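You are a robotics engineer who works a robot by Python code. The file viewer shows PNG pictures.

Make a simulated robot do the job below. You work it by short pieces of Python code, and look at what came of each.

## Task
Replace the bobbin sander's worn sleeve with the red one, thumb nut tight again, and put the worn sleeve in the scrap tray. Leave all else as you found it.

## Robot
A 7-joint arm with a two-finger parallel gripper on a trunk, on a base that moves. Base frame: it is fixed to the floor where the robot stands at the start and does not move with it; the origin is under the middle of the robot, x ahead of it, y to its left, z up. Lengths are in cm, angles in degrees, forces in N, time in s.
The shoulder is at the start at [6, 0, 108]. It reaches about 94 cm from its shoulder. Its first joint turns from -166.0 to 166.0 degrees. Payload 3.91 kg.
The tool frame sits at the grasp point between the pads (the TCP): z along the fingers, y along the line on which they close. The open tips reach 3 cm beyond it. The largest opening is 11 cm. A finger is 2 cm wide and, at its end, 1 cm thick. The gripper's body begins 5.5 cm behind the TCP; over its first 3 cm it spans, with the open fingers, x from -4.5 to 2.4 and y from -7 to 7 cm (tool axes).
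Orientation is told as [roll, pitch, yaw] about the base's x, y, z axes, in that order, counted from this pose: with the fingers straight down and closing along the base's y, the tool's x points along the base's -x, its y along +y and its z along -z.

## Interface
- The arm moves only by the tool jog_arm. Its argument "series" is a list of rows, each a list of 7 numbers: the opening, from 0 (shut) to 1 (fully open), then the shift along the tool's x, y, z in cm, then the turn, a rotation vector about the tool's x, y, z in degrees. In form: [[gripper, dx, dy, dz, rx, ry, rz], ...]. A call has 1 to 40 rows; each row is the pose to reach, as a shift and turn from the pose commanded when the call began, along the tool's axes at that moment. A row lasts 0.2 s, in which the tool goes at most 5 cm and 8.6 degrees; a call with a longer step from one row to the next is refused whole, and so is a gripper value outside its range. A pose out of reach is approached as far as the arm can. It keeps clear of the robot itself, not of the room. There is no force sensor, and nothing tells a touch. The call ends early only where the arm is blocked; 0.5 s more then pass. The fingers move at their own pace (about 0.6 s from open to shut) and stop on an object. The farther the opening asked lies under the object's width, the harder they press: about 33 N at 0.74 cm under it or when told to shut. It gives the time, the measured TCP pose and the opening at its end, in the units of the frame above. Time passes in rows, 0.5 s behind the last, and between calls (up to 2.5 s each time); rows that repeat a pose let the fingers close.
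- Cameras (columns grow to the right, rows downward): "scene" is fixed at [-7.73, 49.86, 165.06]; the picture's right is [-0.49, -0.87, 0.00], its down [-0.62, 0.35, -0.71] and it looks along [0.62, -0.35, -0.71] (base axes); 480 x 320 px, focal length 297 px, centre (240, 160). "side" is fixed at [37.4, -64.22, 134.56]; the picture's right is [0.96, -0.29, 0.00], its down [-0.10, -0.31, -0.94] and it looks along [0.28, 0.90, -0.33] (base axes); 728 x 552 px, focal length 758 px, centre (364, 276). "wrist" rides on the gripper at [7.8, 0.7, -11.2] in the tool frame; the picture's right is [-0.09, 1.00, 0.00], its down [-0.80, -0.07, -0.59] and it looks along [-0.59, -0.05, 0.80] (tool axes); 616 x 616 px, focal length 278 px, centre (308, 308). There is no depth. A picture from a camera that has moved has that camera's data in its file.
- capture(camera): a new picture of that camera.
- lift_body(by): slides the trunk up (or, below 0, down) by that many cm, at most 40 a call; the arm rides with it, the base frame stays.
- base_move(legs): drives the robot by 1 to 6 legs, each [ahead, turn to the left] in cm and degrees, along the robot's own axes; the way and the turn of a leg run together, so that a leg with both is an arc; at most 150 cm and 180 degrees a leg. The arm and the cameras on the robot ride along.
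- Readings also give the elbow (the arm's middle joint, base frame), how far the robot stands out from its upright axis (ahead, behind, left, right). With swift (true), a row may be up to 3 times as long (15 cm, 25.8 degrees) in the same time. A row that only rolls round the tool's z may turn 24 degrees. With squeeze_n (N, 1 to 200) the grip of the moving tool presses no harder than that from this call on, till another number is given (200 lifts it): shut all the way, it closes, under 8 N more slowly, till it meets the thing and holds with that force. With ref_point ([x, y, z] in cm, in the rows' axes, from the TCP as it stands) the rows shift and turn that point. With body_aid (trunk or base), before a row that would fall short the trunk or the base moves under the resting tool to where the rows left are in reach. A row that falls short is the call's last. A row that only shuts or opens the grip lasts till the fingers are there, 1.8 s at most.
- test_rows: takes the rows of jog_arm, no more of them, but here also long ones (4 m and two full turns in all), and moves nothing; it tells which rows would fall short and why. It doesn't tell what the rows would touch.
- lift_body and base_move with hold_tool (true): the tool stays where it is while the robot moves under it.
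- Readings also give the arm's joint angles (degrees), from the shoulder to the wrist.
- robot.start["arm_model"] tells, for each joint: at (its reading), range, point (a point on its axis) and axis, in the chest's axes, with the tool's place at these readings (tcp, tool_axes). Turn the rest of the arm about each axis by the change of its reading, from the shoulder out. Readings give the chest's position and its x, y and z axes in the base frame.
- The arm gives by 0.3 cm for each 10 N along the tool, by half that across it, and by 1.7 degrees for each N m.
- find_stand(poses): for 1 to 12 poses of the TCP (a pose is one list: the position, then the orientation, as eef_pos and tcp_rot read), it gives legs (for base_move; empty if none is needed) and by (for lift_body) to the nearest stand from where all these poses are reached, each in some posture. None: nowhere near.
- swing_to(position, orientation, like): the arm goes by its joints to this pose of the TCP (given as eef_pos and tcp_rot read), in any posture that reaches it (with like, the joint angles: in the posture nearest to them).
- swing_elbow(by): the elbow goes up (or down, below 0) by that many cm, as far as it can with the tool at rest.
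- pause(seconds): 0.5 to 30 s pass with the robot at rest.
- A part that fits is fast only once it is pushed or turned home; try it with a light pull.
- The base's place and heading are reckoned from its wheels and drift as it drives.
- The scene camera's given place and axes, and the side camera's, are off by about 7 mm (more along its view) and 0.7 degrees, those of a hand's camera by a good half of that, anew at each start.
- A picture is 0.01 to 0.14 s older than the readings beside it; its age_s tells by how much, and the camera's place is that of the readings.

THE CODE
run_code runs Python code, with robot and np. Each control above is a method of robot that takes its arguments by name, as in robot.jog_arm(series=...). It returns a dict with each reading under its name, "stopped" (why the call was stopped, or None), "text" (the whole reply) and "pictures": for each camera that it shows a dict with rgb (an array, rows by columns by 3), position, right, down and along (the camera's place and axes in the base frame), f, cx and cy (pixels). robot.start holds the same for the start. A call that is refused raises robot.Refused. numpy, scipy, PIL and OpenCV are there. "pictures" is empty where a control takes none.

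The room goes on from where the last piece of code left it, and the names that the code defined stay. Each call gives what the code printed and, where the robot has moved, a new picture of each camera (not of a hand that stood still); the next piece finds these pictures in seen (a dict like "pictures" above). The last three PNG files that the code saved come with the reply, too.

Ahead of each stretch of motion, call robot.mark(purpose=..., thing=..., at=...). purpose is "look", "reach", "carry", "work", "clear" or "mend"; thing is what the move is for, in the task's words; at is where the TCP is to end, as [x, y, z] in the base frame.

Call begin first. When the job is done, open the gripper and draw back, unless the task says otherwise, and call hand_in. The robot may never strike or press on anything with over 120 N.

Request:
begin()

```text
The code runs in /workdir/runs/start0.
time: 0.0
eef_pos: [49.81, -0.94, 122.76]
tcp_rot: [0.1, 0.0, 0.0]
opening: 10.99
joint angles: [6.2, 7.5, 5.5, 91.8, -0.7, 80.8, -0.6]
elbow: [14.65, -0.45, 145.22]
trunk travel left (down, up): [-52.5, 8.5]
robot x, y, heading: [0.01, -0.04, -0.1]
stands out: [54.3, 25.0, 25.8, 25.8]
chest position: [-0.03, 0.01, 108.14]
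chest axes: [[1.0, 0.0, 0.0], [0.0, 1.0, -0.0001], [0.0, 0.0001, 1.0]]
at 0 s; pictures: scene, wrist, side
```

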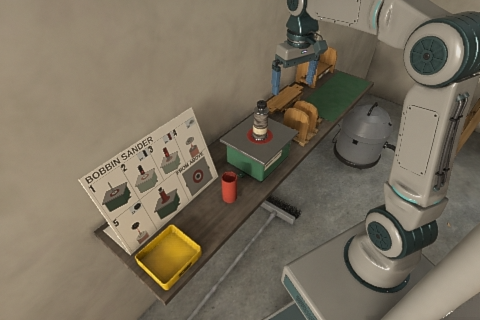

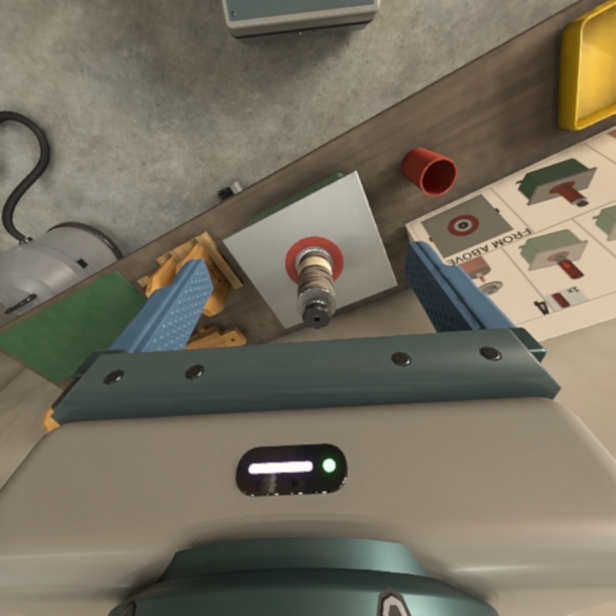

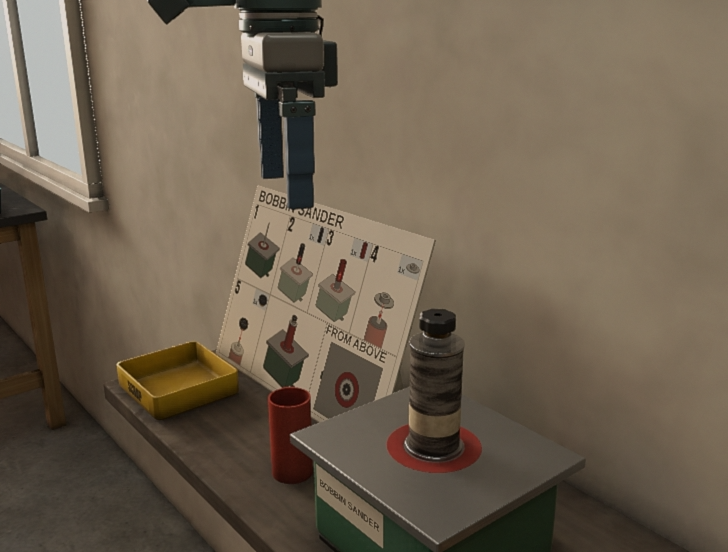

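```python
from PIL import Image
import cv2, json
print(robot.start.keys())
for k,v in robot.start.items():
    if k not in('pictures',): print(k, v)
P=robot.start['pictures']
for k,p in P.items():
    print(k,{a:(b if a!='rgb' else b.shape) for a,b in p.items()})
def crop(p,box,s,name):
    im=Image.fromarray(p['rgb'] if isinstance(p,dict) else p).crop(box)
    im=im.resize((int(im.width*s),int(im.height*s)),Image.LANCZOS); im.save(name)
crop(P['side'],(210,170,450,430),4,'a.png')
crop(P['side'],(250,290,600,552),3.5,'b.png')
crop(P['scene'],(70,80,330,310),4.5,'c.png')
```

```text
dict_keys(['stopped', 'text', 'time', 'eef_pos', 'tcp_rot', 'opening', 'joint angles', 'elbow', 'trunk travel left (down, up)', 'robot x, y, heading', 'stands out', 'chest position', 'chest axes', 'pictures', 'arm_model'])
stopped None
text time: 0.0
eef_pos: [49.81, -0.94, 122.76]
tcp_rot: [0.1, 0.0, 0.0]
opening: 10.99
joint angles: [6.2, 7.5, 5.5, 91.8, -0.7, 80.8, -0.6]
elbow: [14.65, -0.45, 145.22]
trunk travel left (down, up): [-52.5, 8.5]
robot x, y, heading: [0.01, -0.04, -0.1]
stands out: [54.3, 25.0, 25.8, 25.8]
chest position: [-0.03, 0.01, 108.14]
chest axes: [[1.0, 0.0, 0.0], [0.0, 1.0, -0.0001], [0.0, 0.0001, 1.0]]
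time 0.0
eef_pos [49.81, -0.94, 122.76]
tcp_rot [0.1, 0.0, 0.0]
opening 10.99
joint angles [6.2, 7.5, 5.5, 91.8, -0.7, 80.8, -0.6]
elbow [14.65, -0.45, 145.22]
trunk travel left (down, up) [-52.5, 8.5]
robot x, y, heading [0.01, -0.04, -0.1]
stands out [54.3, 25.0, 25.8, 25.8]
chest position [-0.03, 0.01, 108.14]
chest axes [[1.0, 0.0, 0.0], [0.0, 1.0, -0.0001], [0.0, 0.0001, 1.0]]
arm_model {'at': [6.24, 7.5, 5.53, 91.76, -0.73, 80.77, -0.64], 'range': [[-164.0, 164.0], [-84.0, 118.0], [-147.0, 147.0], [2.0, 147.0], [-164.0, 164.0], [-115.0, 115.0], [-172.0, 172.0]], 'point': [[6.0, -0.01, -15.99], [6.0, -0.01, 0.01], [7.47, -0.17, 11.31], [14.67, -0.59, 37.19], [26.33, -0.77, 39.13], [49.82, -1.03, 35.31], [49.83, -1.03, 28.31]], 'axis': [[0.0, 0.0001, -1.0], [0.1087, 0.9941, 0.0001], [0.1297, -0.0143, 0.9914], [0.0131, 0.9998, 0.0127], [0.987, -0.0109, -0.1603], [0.0111, 0.9999, 0.0001], [0.0001, 0.0001, -1.0]], 'slides': [False, False, False, False, False, False, False], 'tcp': [49.83, -1.03, 14.81], 'tool_axes': [[-1.0, -0.0001, -0.0001], [-0.0001, 1.0, 0.0001], [0.0001, 0.0001, -1.0]]}
scene {'position': array([ -7.73,  49.86, 165.06]), 'right': array([-0.4891, -0.8722,  0.    ]), 'down': array([-0.6164,  0.3457, -0.7075]), 'along': array([ 0.6171, -0.346 , -0.7067]), 'f': 297.0, 'cx': 240.0, 'cy': 160.0, 'age_s': 0.042, 'rgb': (320, 480, 3)}
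wrist {'position': array([ 42.11,  -0.36, 133.82]), 'right': array([0.0887, 0.996 , 0.0012]), 'down': array([ 0.8006, -0.072 ,  0.5949]), 'along': array([ 0.5926, -0.0519, -0.8038]), 'f': 278.3, 'cx': 308.0, 'cy': 308.0, 'age_s': 0.037, 'rgb': (616, 616, 3)}
side {'position': array([ 37.4 , -64.22, 134.56]), 'right': array([ 0.9561, -0.2932,  0.    ]), 'down': array([-0.0963, -0.3141, -0.9445]), 'along': array([ 0.2769,  0.903 , -0.3286]), 'f': 758.3, 'cx': 364.0, 'cy': 276.0, 'age_s': 0.032, 'rgb': (552, 728, 3)}
at 0 s; pictures: a.png, b.png, c.png
```

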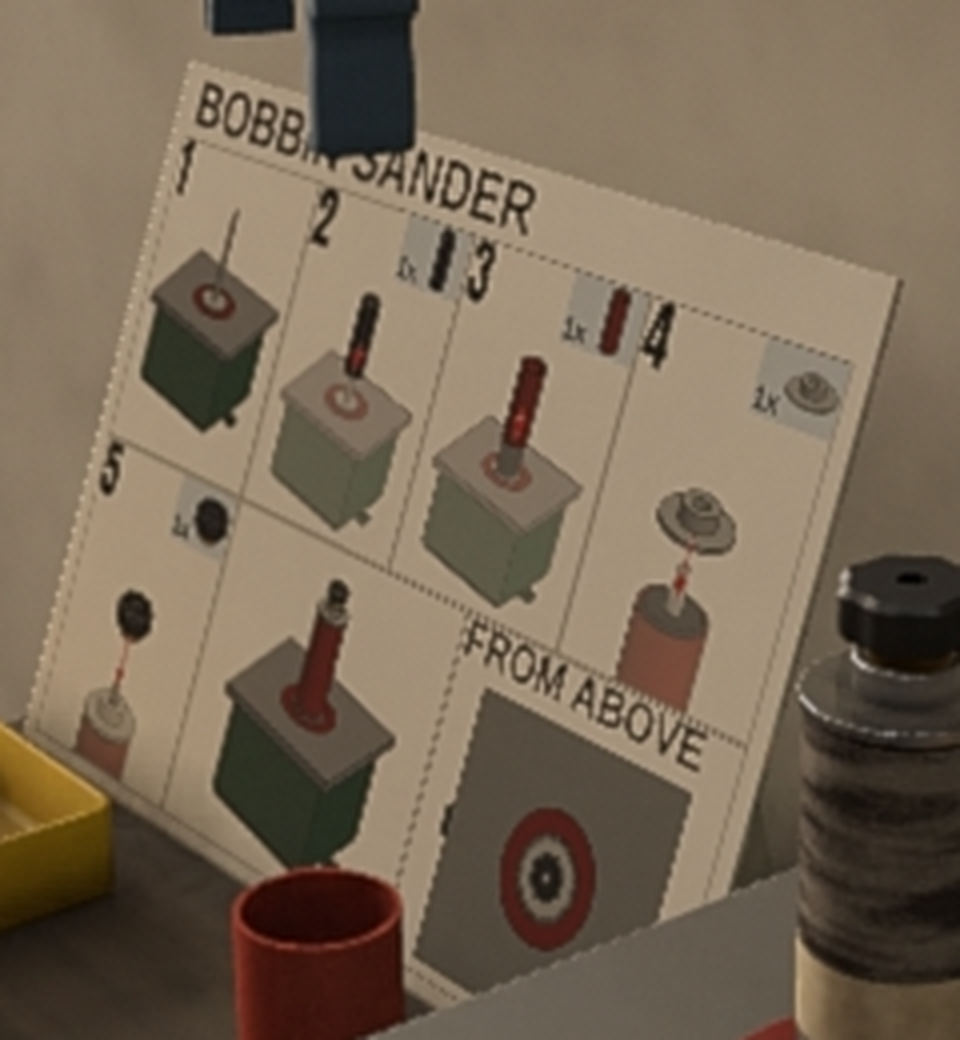

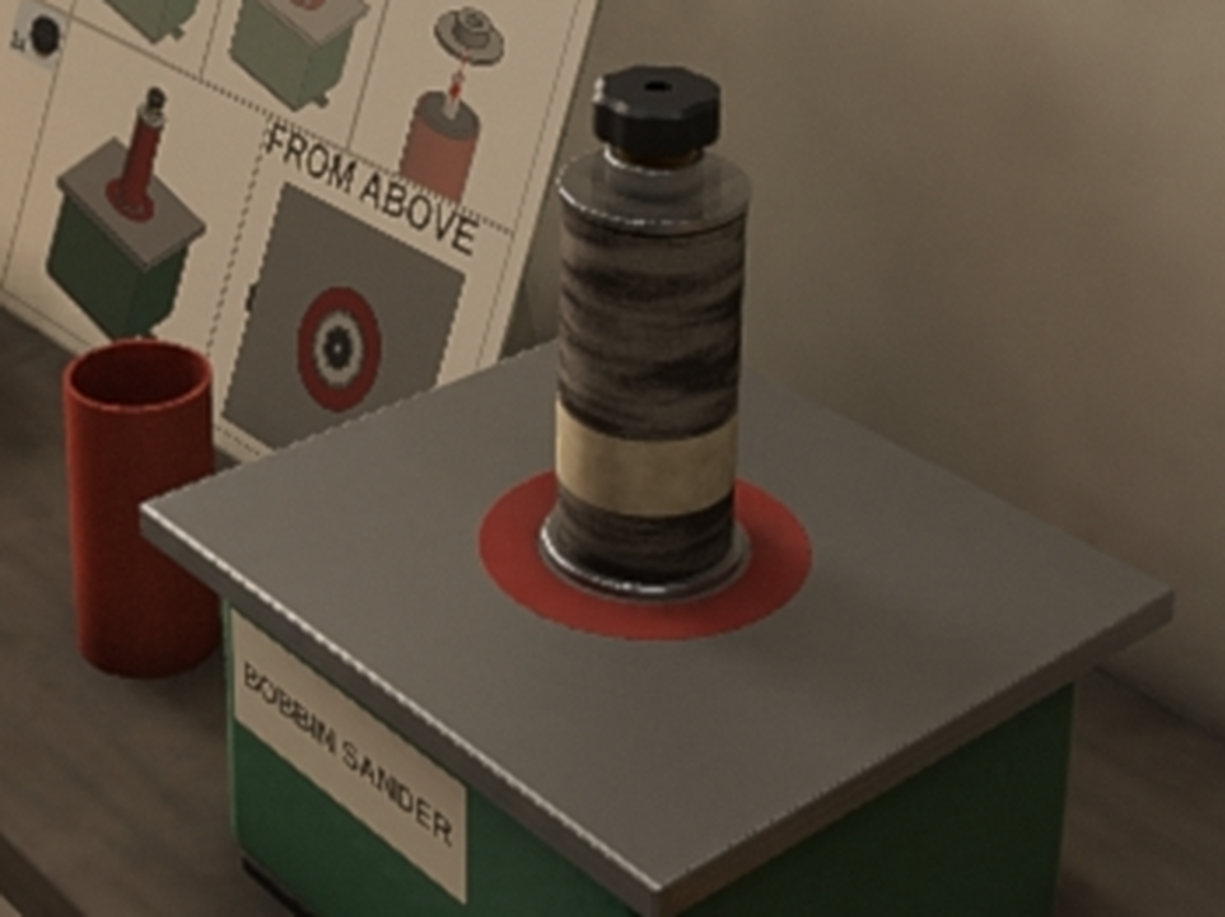

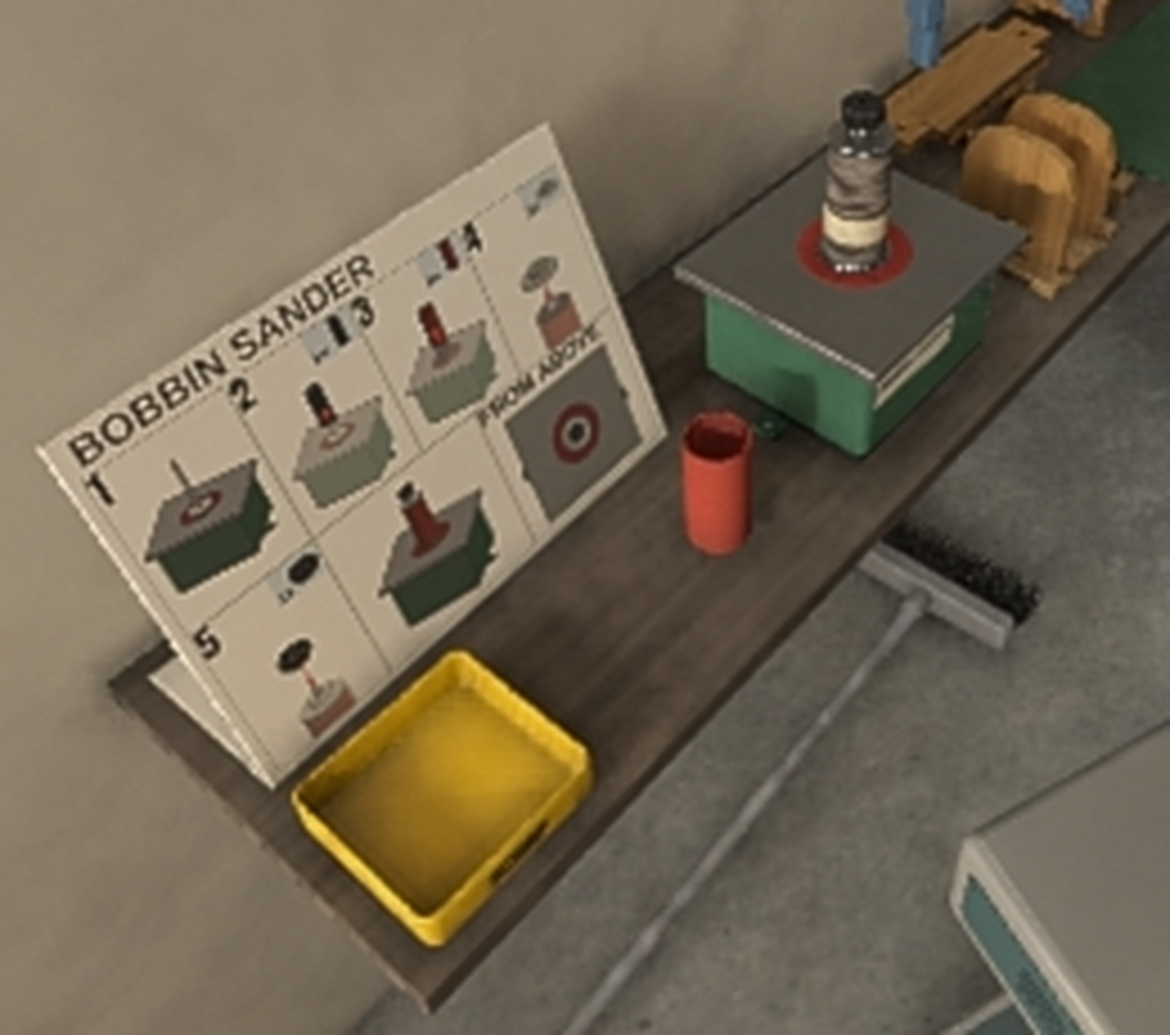

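```python
crop(P['wrist'],(210,130,470,350),4.5,'a.png')
crop(P['side'],(395,295,485,385),12,'b.png')
crop(P['wrist'],(400,100,616,340),4.5,'c.png')
```

```text
at 0 s; pictures: a.png, b.png, c.png
```

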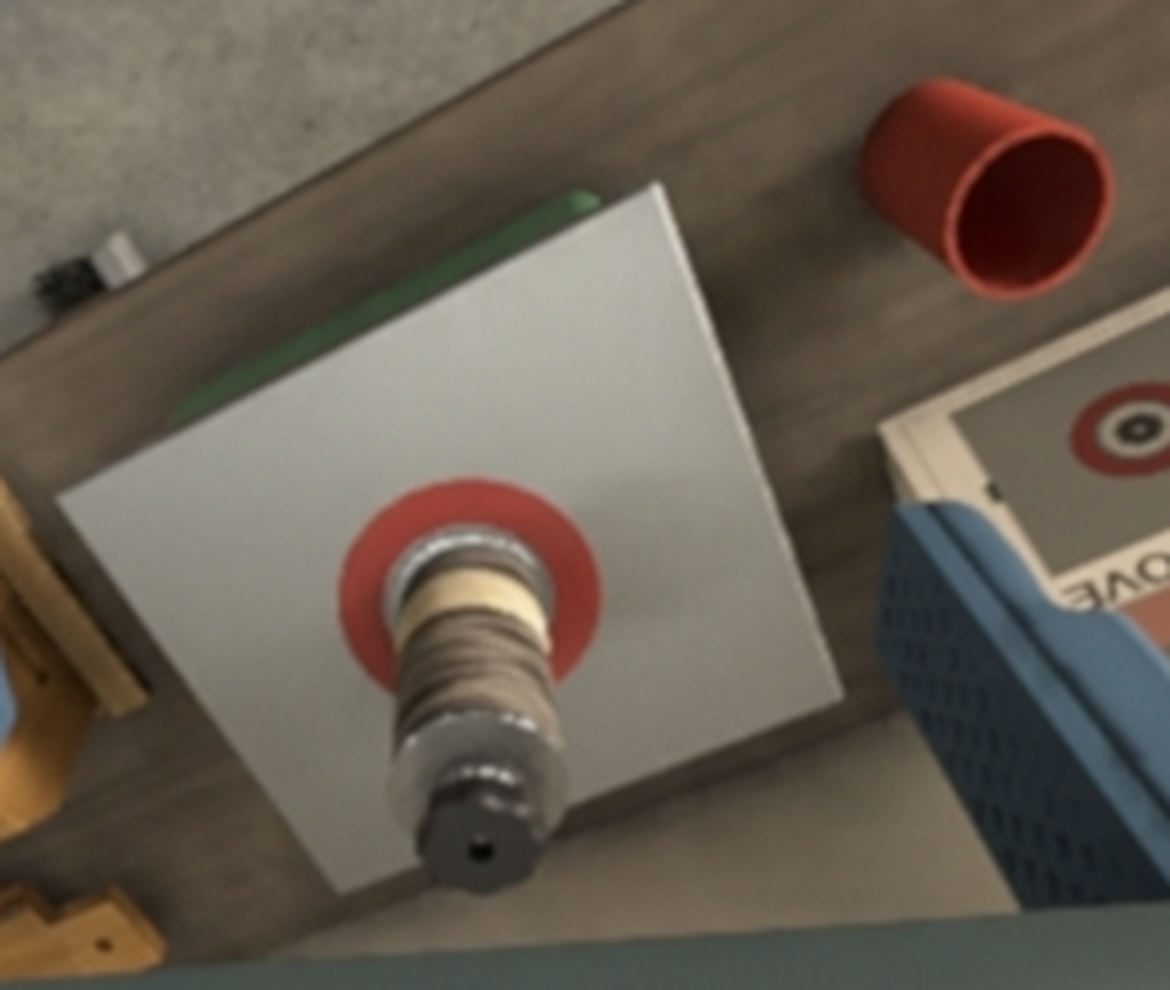

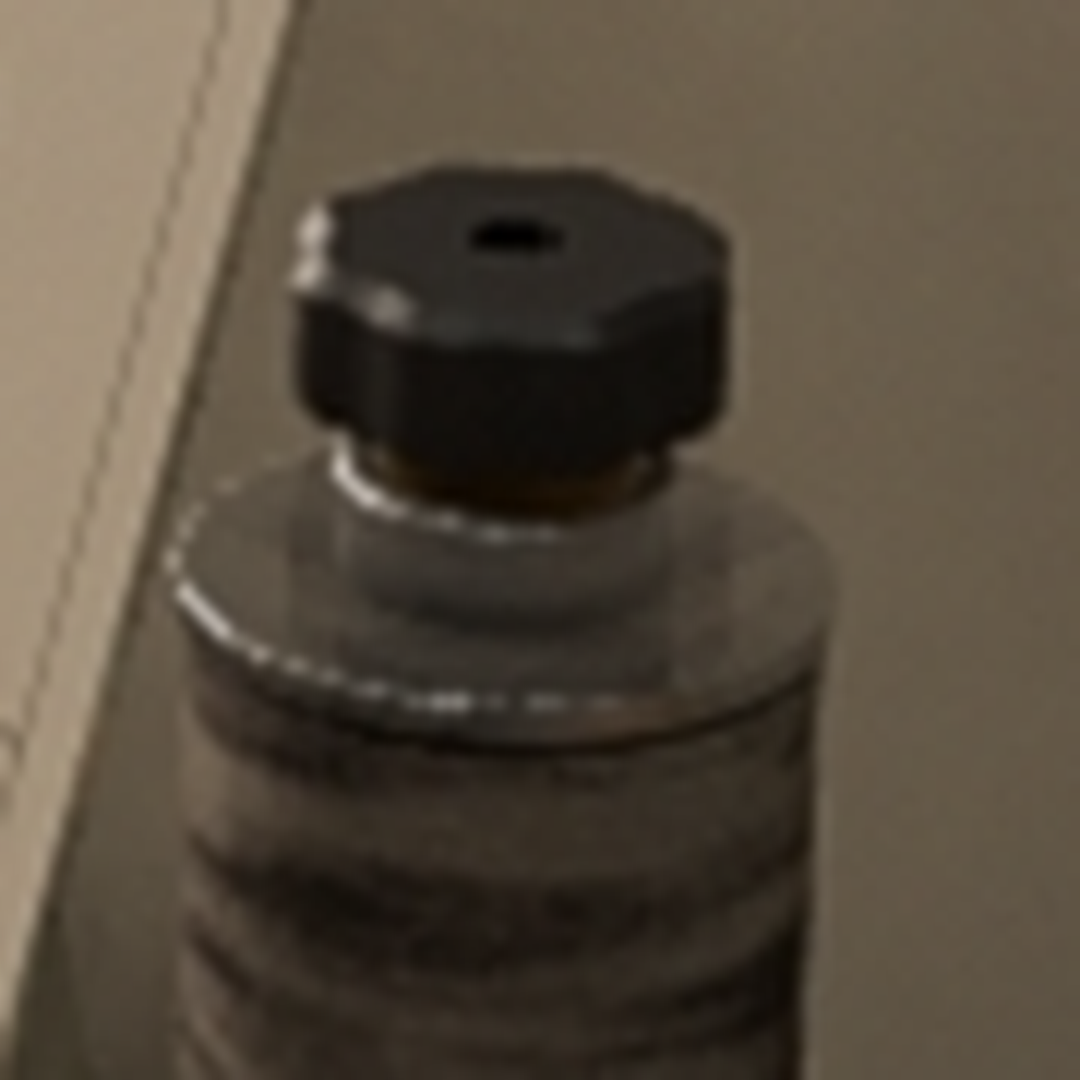

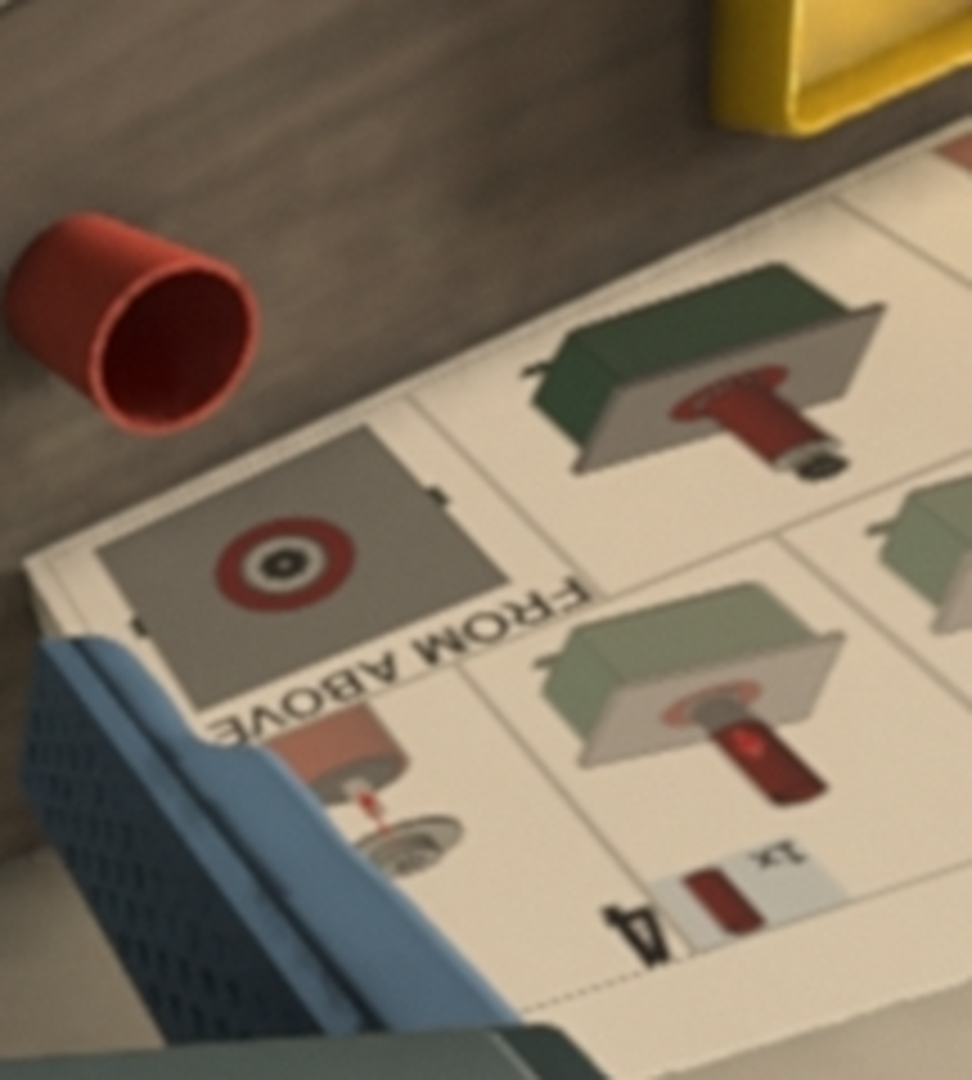

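```python
def ray(p,uv):
    d=np.array(p['along'])+(uv[0]-p['cx'])/p['f']*np.array(p['right'])+(uv[1]-p['cy'])/p['f']*np.array(p['down'])
    return np.array(p['position'],float),d/np.linalg.norm(d)
def proj(p,X):
    d=np.array(X,float)-p['position']; z=d@p['along']
    return np.stack([p['cx']+p['f']*(d@p['right'])/z,p['cy']+p['f']*(d@p['down'])/z],-1)
def tri(obs):
    A=np.zeros((3,3));b=np.zeros(3)
    for p,uv in obs:
        o,d=ray(p,uv);M=np.eye(3)-np.outer(d,d);A+=M;b+=M@o
    X=np.linalg.solve(A,b)
    return X,[np.round(proj(p,X)-uv,1) for p,uv in obs]
def onz(p,uv,z):
    o,d=ray(p,uv);return o+d*(z-o[2])/d[2]
W,S,C=P['wrist'],P['side'],P['scene']
F={'nut':[(W,(316.9,318.9)),(S,(438.0,314.7)),(C,(261.8,102.0))],
'A':[(W,(356,170.7)),(S,(290.3,434.9)),(C,(263.8,164))],
'B':[(W,(222.7,240.4)),(S,(437.7,545.1)),(C,(298.9,132.4))],
'C':[(W,(285.8,328.7)),(S,(585.1,459.1))],
'D':[(W,(397.3,284.9)),(C,(220,139.8))],
'red':[(W,(438.7,176)),(S,(289.7,396.9)),(C,(229.6,176.9))],
'ring':[(W,(210+469/4.5,130+598/4.5)),(S,(250+645/3.5,290+548/3.5)),(C,(70+855/4.5,80+252/4.5))]}
for k,o in F.items():
    print(k,*tri(o)); 
    if len(o)==3: print('    W+S',*tri(o[:2]))
crop(S,(100,330,330,500),5,'a.png')
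crop(C,(120,160,260,310),7,'b.png')
```

```text
nut [ 64.74041054  -0.35763777 106.15516949] [array([6.5, 2.1]), array([1.4, 3.4]), array([ 2.1, -0.3])]
    W+S [ 64.08071592  -1.16685397 106.76634012] [array([-0. ,  1.5]), array([-1.5,  1.3])]
A [50.82883144  6.61069825 91.0627022 ] [array([6.5, 2.6]), array([0.4, 3.4]), array([ 2.3, -0.2])]
    W+S [50.40453748  5.53907171 92.10547701] [array([-0.1,  1.6]), array([-1.8,  0.5])]
B [ 59.0711397  -14.74961364  91.13298701] [array([5.8, 1.1]), array([-1.1,  4. ]), array([ 1.8, -1.1])]
    W+S [ 58.68582459 -15.3769982   92.00281362] [array([0.1, 1.4]), array([-2.2,  1.2])]
C [77.70372735 -7.8846886  92.17150053] [array([-0. ,  0.9]), array([-1.3,  1.2])]
D [71.40094904 14.09620749 89.33223597] [array([0.7, 1.5]), array([0.6, 0.6])]
red [53.16783831 19.15119554 88.7880854 ] [array([5.1, 3. ]), array([-0.7,  3.4]), array([ 1.7, -0. ])]
    W+S [52.72091486 17.84606004 89.90918168] [array([-0.4,  2.3]), array([-2.4,  0.7])]
ring [64.62332872 -0.31605724 91.03120186] [array([5.4, 1.8]), array([-0.8,  5. ]), array([ 1.8, -0.9])]
    W+S [64.01367201 -1.21779258 92.09265045] [array([-0. ,  1.9]), array([-2.7,  1.6])]
at 0 s; pictures: a.png, b.png
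```

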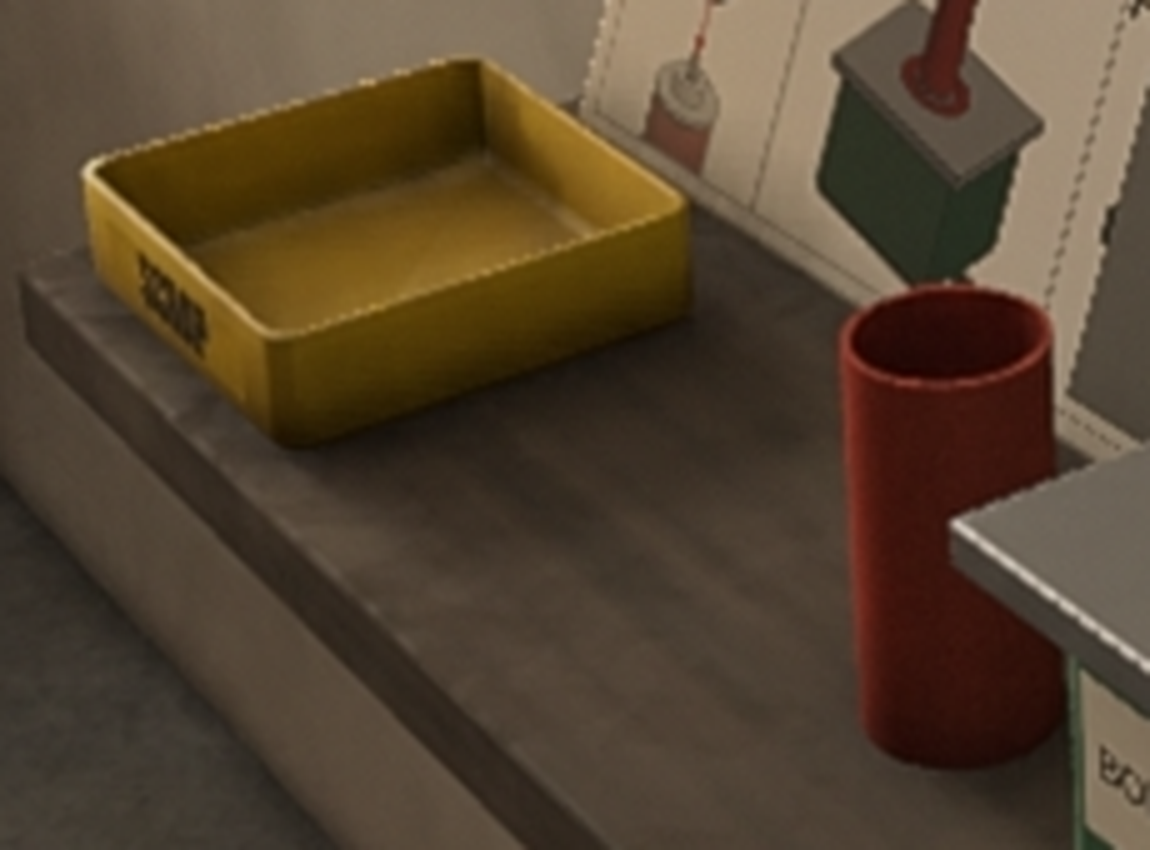

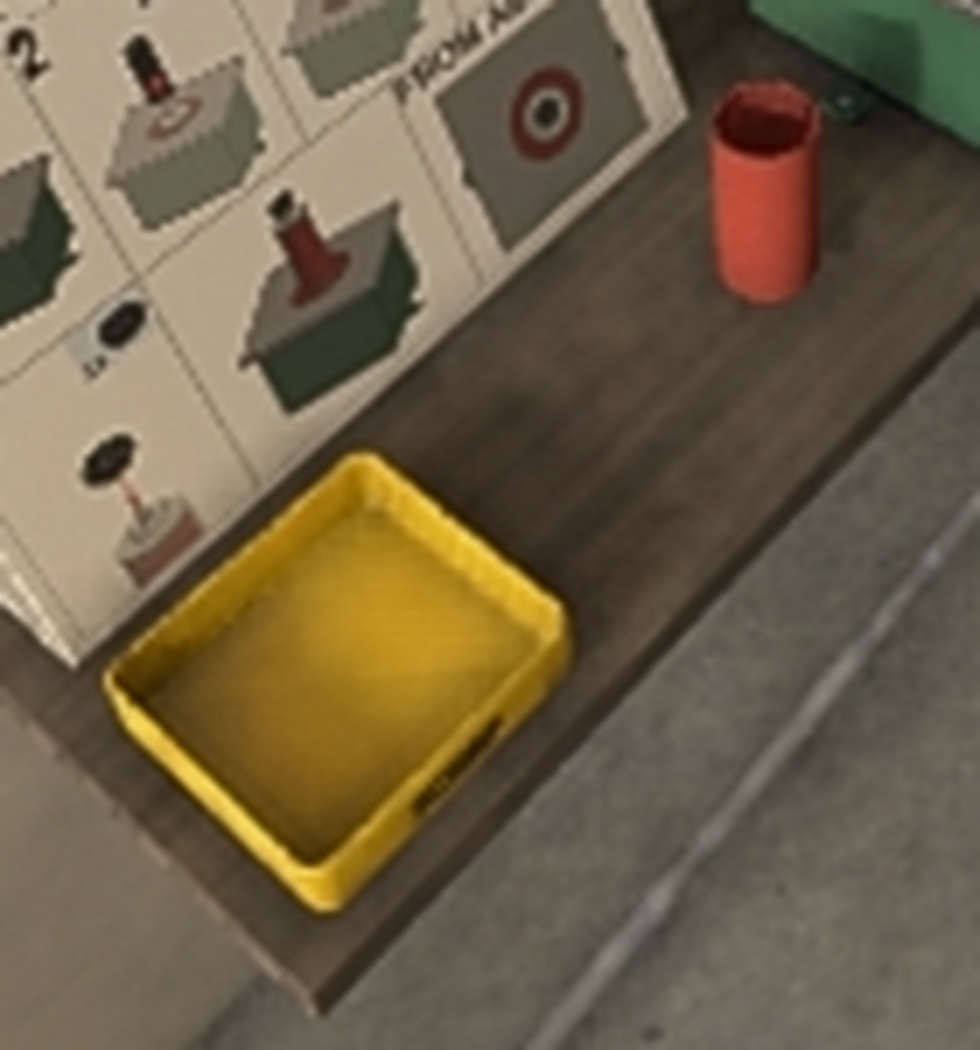

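```python
from scipy.spatial.transform import Rotation as Rot
from PIL import ImageDraw
R0=np.diag([-1.,1,-1])
def Rtool(rot): return Rot.from_euler('xyz',rot,degrees=True).as_matrix()@R0
def over(p,box,s,name,pts=(),lines=(),gain=1.0):
    rgb=np.clip((p['rgb']/255.)**(1/gain)*255,0,255).astype(np.uint8)
    im=Image.fromarray(rgb).crop(box); im=im.resize((int(im.width*s),int(im.height*s)),Image.BICUBIC)
    d=ImageDraw.Draw(im)
    for X in pts:
        u=(proj(p,X)-box[:2])*s; d.ellipse([u[0]-3,u[1]-3,u[0]+3,u[1]+3],outline=(0,255,0))
    for L in lines:
        u=(proj(p,np.array(L))-box[:2])*s; d.line([tuple(a) for a in u],fill=(0,255,255),width=1)
    im.save(name)
st=robot.start
Rt=Rtool(st['tcp_rot']);pt=np.array(st['eef_pos'])
tips=[pt+Rt@np.array([x,y,3]) for x in(-1,1) for y in(-6.5,-5.5,5.5,6.5)]
over(S,(230,80,350,220),8,'a.png',tips,gain=1.6)
over(C,(255,30,335,110),12,'b.png',tips,gain=1.3)
over(W,(100,220,530,380),3,'c.png',tips)
for t in tips: print(np.round(t,2),proj(S,t).round(1),proj(W,t).round(1))
```

```text
[ 50.81  -7.43 119.75] [315.5 210.9] [204.  293.2]
[ 50.81  -6.43 119.75] [312.6 207.9] [220.2 292. ]
[ 50.81   4.57 119.77] [285.2 180.2] [405.3 278. ]
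[ 50.81   5.57 119.77] [283.1 178.1] [422.8 276.6]
[ 48.81  -7.43 119.75] [290.6 212.8] [192.9 263.6]
[ 48.81  -6.43 119.75] [288.  209.7] [210.3 262.2]
[ 48.81   4.57 119.77] [263.9 181.6] [409.7 245.9]
[ 48.81   5.57 119.77] [262.  179.4] [428.6 244.4]
at 0 s; pictures: a.png, b.png, c.png
```

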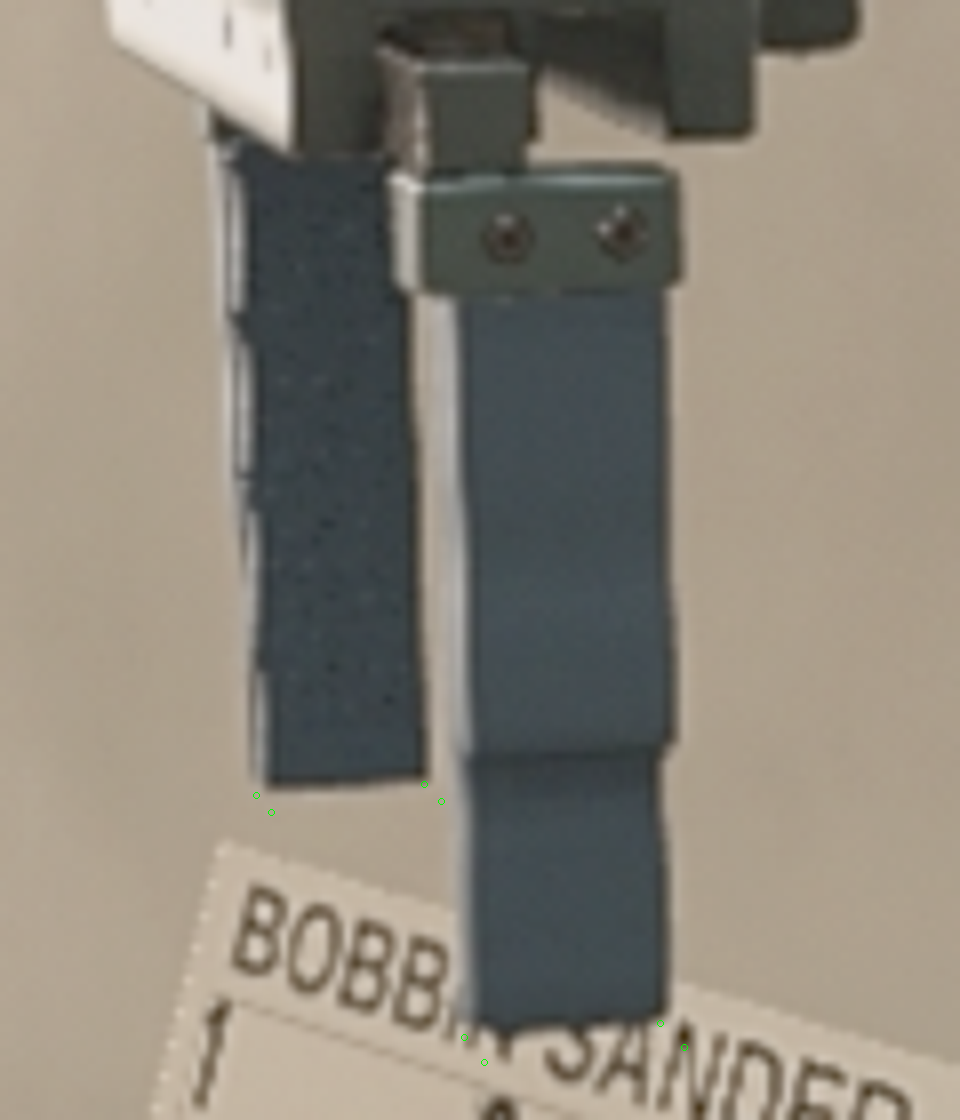

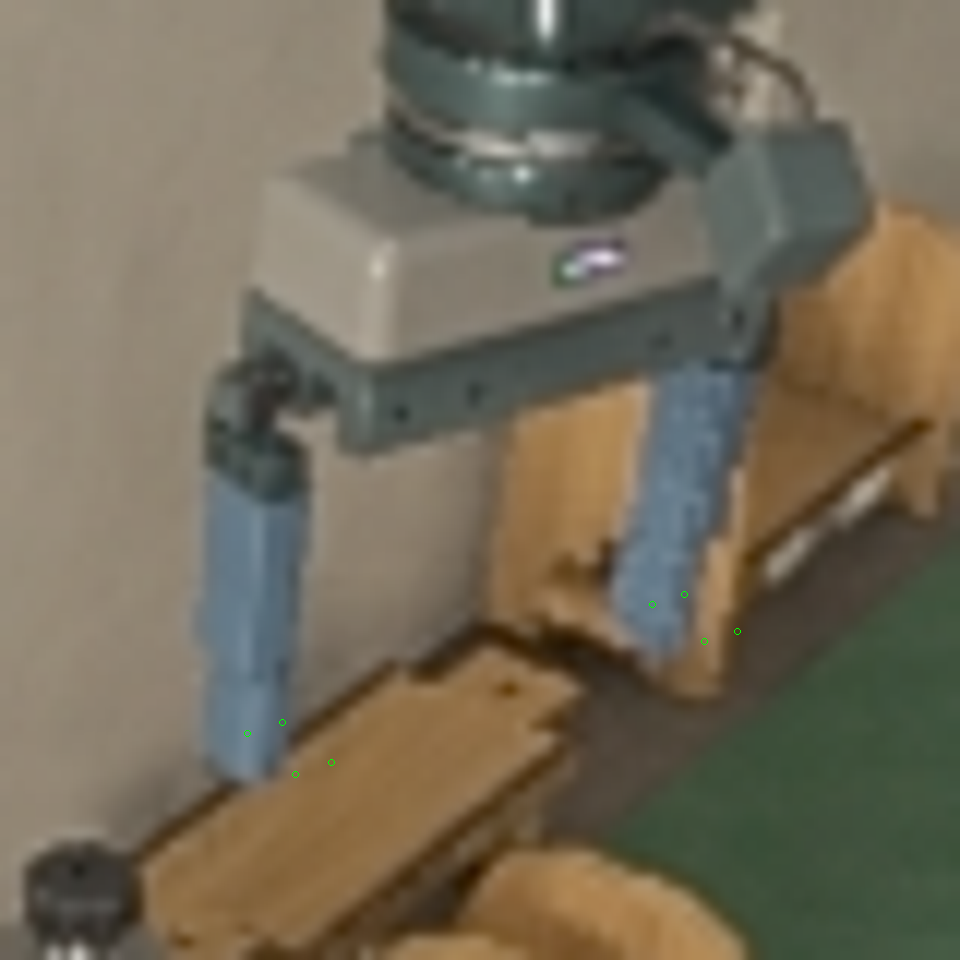

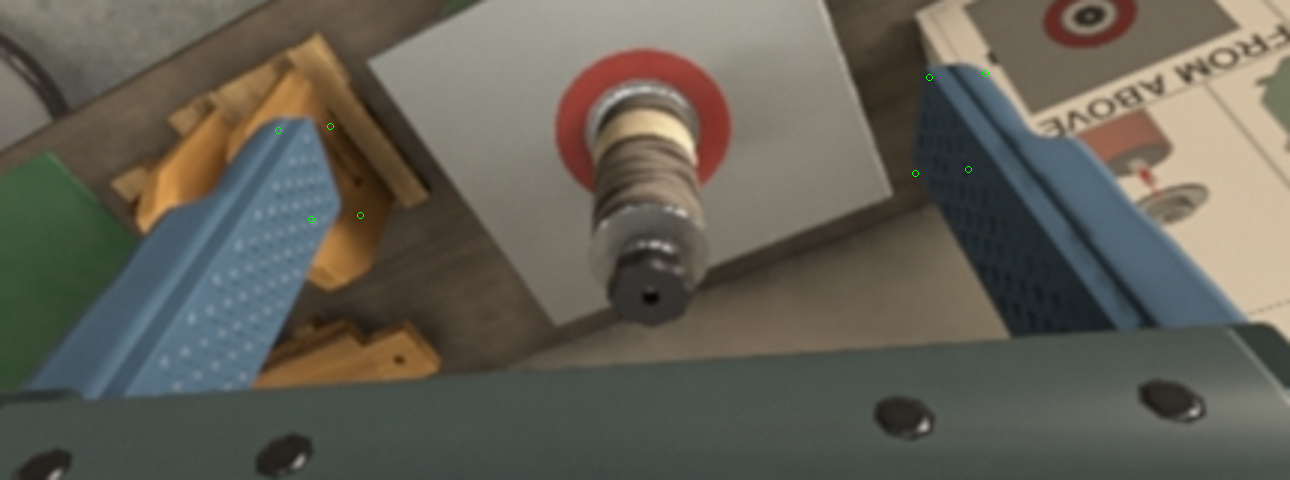

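```python
from scipy.optimize import least_squares
def camR(p): return np.stack([p['right'],p['down'],p['along']],1)
def adj(p,c):
    # c: shift (camera axes, cm), rotvec (camera axes, deg)
    R=camR(p); U,_,Vt=np.linalg.svd(R); R=U@Vt
    R2=R@Rot.from_rotvec(np.radians(c[3:6])).as_matrix()
    q=dict(p); q['position']=np.array(p['position'])+R@c[:3]; q['right'],q['down'],q['along']=R2.T
    return q
OBS={ # name: list of (camera kind, picture, uv)
'nut':[('w',W,(316.9,318.9)),('s',S,(438.0,314.7)),('c',C,(261.6,102.4))],
'A':[('w',W,(356,170.7)),('s',S,(290.3,434.9)),('c',C,(263.8,164))],
'B':[('w',W,(222.7,240.4)),('s',S,(437.7,545.1)),('c',C,(298.9,132.4))],
'C':[('w',W,(285.8,328.7)),('s',S,(585.1,459.1))],
'D':[('w',W,(397.3,284.9)),('c',C,(220,139.8))],
'red':[('w',W,(438.7,176)),('s',S,(289.7,396.9)),('c',C,(229.6,176.9))],
'ring':[('w',W,(314.2,262.9)),('s',S,(434.3,446.6)),('c',C,(260,136))],
'cardTL':[('s',S,(257.5,185.5)),('c',C,(78.4,179.8))],
'cardTR':[('s',S,(434.3,239.3)),('c',C,(191.6,107.6))],
'cardBR':[('w',W,(405.8,224.9)),('c',C,(218.2,176))],
'cardRing':[('w',W,(400+285/4.5,100+565/4.5)),('s',S,(210+547/4,170+878/4)),('c',C,(120+547/7,160+113/7))],
'trayFL':[('s',S,(117,363)),('c',C,(165.7,285))],
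'trayBL':[('s',S,(197,341.6)),('c',C,(135,257))],
'trayBR':[('s',S,(238,370)),('c',C,(171.4,224.6)),('w',W,(576.7,128.9))],
'trayFR':[('s',S,(155,398)),('c',C,(201,247))],
'shelfFL':[('s',S,(104,385)),('c',C,(165.5,303))],
}
def T(x,y,z): return pt+Rt@np.array([x,y,z])
KN=[('w',W,T(1,-5.5,3),(204,259.3),1.5),('w',W,T(-1,-5.5,3),(213.7,288),1.5),('w',W,T(1,5.5,3),(409.3,242),1.5),('w',W,T(-1,5.5,3),(405.3,274.3),1.5),
('s',S,T(1,5.5,3),(230+268/8,80+788/8),1),('s',S,T(-1,5.5,3),(230+428/8,80+778/8),1),
('s',S,T(0,-6.3,3),(230+572/8,80+1026/8),1.5),
('c',C,T(0,6.2,3),(255+238/12,30+758/12),1),('c',C,T(0,-5.5,3),(255+638/12,30+635/12),1)]
def BA(OBS,KN,extra=None,verbose=True):
    names=list(OBS)
    X0=[tri([(p,uv) for k,p,uv in OBS[n]])[0] for n in names]
    sig=np.array([.3,.3,.4,.3,.3,.3, .5,.5,.9,.5,.5,.5, .5,.5,.9,.5,.5,.5])
    def un(x): return dict(w=x[:6],s=x[6:12],c=x[12:18]),dict(zip(names,x[18:].reshape(-1,3)))
    def res(x):
        c,X=un(x); r=[x[:18]/sig]
        for n in names:
            s_=1.5 if n.startswith(('tray','shelf')) else .5
            for k,p,uv in OBS[n]: r.append((proj(adj(p,c[k]),X[n])-uv)/s_)
        for k,p,Y,uv,s_ in KN: r.append((proj(adj(p,c[k]),Y)-uv)/s_)
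        zs=np.array([X[n][2] for n in 'ABCD']); r.append((zs-zs.mean())/.03)
        r.append((X['ring'][:2]-X['nut'][:2])/.05)
        if extra: r.append(extra(c,X))
        return np.concatenate(r)
    s=least_squares(res,np.r_[np.zeros(18),np.ravel(X0)],loss='soft_l1',f_scale=2)
    c,X=un(s.x); cov=np.linalg.inv(s.jac.T@s.jac); sd=np.sqrt(np.diag(cov))
    if verbose:
        for k in c: print(k,c[k].round(2))
        for i,n in enumerate(names): print(n,X[n].round(2),sd[18+3*i:21+3*i].round(2),[tuple((proj(adj(p,c[k]),X[n])-uv).round(1)) for k,p,uv in OBS[n]])
        print([ (k,(proj(adj(p,c[k]),Y)-uv).round(1)) for k,p,Y,uv,s_ in KN])
    return c,X
np.set_printoptions(suppress=True,linewidth=200,legacy='1.25')
cal,X=BA(OBS,KN)
```

```text
w [0.15 0.15 0.42 0.02 0.14 0.1 ]
s [ 0.02 -0.06 -0.32 -0.35  0.05  0.3 ]
c [ 0.46  0.29  0.43  0.43  0.49 -0.11]
nut [ 64.44  -0.95 106.28] [0.15 0.1  0.15] [(0.1, 0.2), (-0.1, 0.0), (0.6, 0.3)]
A [50.65  5.91 91.34] [0.11 0.13 0.27] [(0.3, -0.3), (0.4, 0.1), (0.6, 0.3)]
B [ 58.96 -15.26  91.33] [0.14 0.16 0.27] [(-0.3, -0.2), (0.0, -0.2), (-0.4, -0.2)]
C [78.23 -7.67 91.34] [0.29 0.17 0.27] [(0.1, -0.4), (0.1, -0.0)]
D [69.94 13.45 91.34] [0.24 0.19 0.27] [(-0.0, -0.2), (-0.2, -0.4)]
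red [53.02 18.36 89.09] [0.14 0.2  0.3 ] [(-0.1, 0.6), (-0.5, 0.0), (-0.0, 0.3)]
ring [64.43 -0.95 91.36] [0.16 0.11 0.27] [(0.1, 0.8), (-0.4, 0.3), (-0.1, -0.3)]
cardTL [ 57.09  60.18 106.6 ] [0.26 0.49 0.28] [(0.1, -0.1), (0.1, 0.2)]
cardTR [ 73.31  21.79 106.63] [0.25 0.27 0.2 ] [(-0.1, 0.1), (-0.1, -0.4)]
cardBR [63.94 17.75 78.93] [0.26 0.23 0.5 ] [(-0.0, -0.0), (-0.0, -0.0)]
cardRing [62.69 26.21 84.59] [0.21 0.27 0.36] [(0.0, -0.4), (0.3, -0.1), (0.0, -0.0)]
trayFL [31.85 49.87 82.21] [0.3  0.55 0.48] [(-0.1, 0.1), (-0.1, -0.2)]
trayBL [44.64 55.03 81.84] [0.32 0.61 0.52] [(-0.3, 0.3), (-0.4, -0.6)]
trayBR [49.61 41.52 82.2 ] [0.24 0.5  0.49] [(-0.1, 0.4), (0.3, -0.3), (0.4, 0.3)]
trayFR [37.11 36.51 82.19] [0.27 0.54 0.47] [(0.5, -0.4), (0.9, 1.1)]
shelfFL [29.35 51.69 77.81] [0.32 0.57 0.53] [(-0.3, 0.2), (-0.5, -0.6)]
[('w', array([ 0. , -0.9])), ('w', array([0.9, 1.2])), ('w', array([-0.4, -0.8])), ('w', array([-0.9,  0.2])), ('s', array([-0.6, -0.1])), ('s', array([ 0.7, -0.3])), ('s', array([ 0.1, -0.3])), ('c', array([-0.3,  0.5])), ('c', array([-0.5,  0.3]))]
at 0 s; pictures: none, as the robot has not moved
```

```python
def circ(cx,cy,z,r,n=48):
    a=np.linspace(0,2*np.pi,n+1); return np.stack([cx+r*np.cos(a),cy+r*np.sin(a),np.full(n+1,z)],1)
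Sa,Wa,Ca=adj(S,cal['s']),adj(W,cal['w']),adj(C,cal['c'])
ax=X['nut'][:2]
L=[circ(*ax,106.28,1.8),circ(*ax,104.95,1.8),circ(*ax,104.2,1.4),circ(*ax,103.3,2.8),circ(*ax,103.0,2.8),circ(*ax,91.7,2.65)]
over(Sa,(395,295,485,385),12,'a.png',lines=L,gain=1.7)
over(Sa,(385,400,485,480),11,'b.png',lines=L,gain=1.7)
rx=X['red'][:2]
over(Sa,(250,375,330,495),9,'c.png',lines=[circ(*rx,89.09,2.65),circ(*rx,89.09,2.35),circ(*rx,77.8,2.65)],gain=1.7)
```

```text
at 0 s; pictures: a.png, b.png, c.png
```

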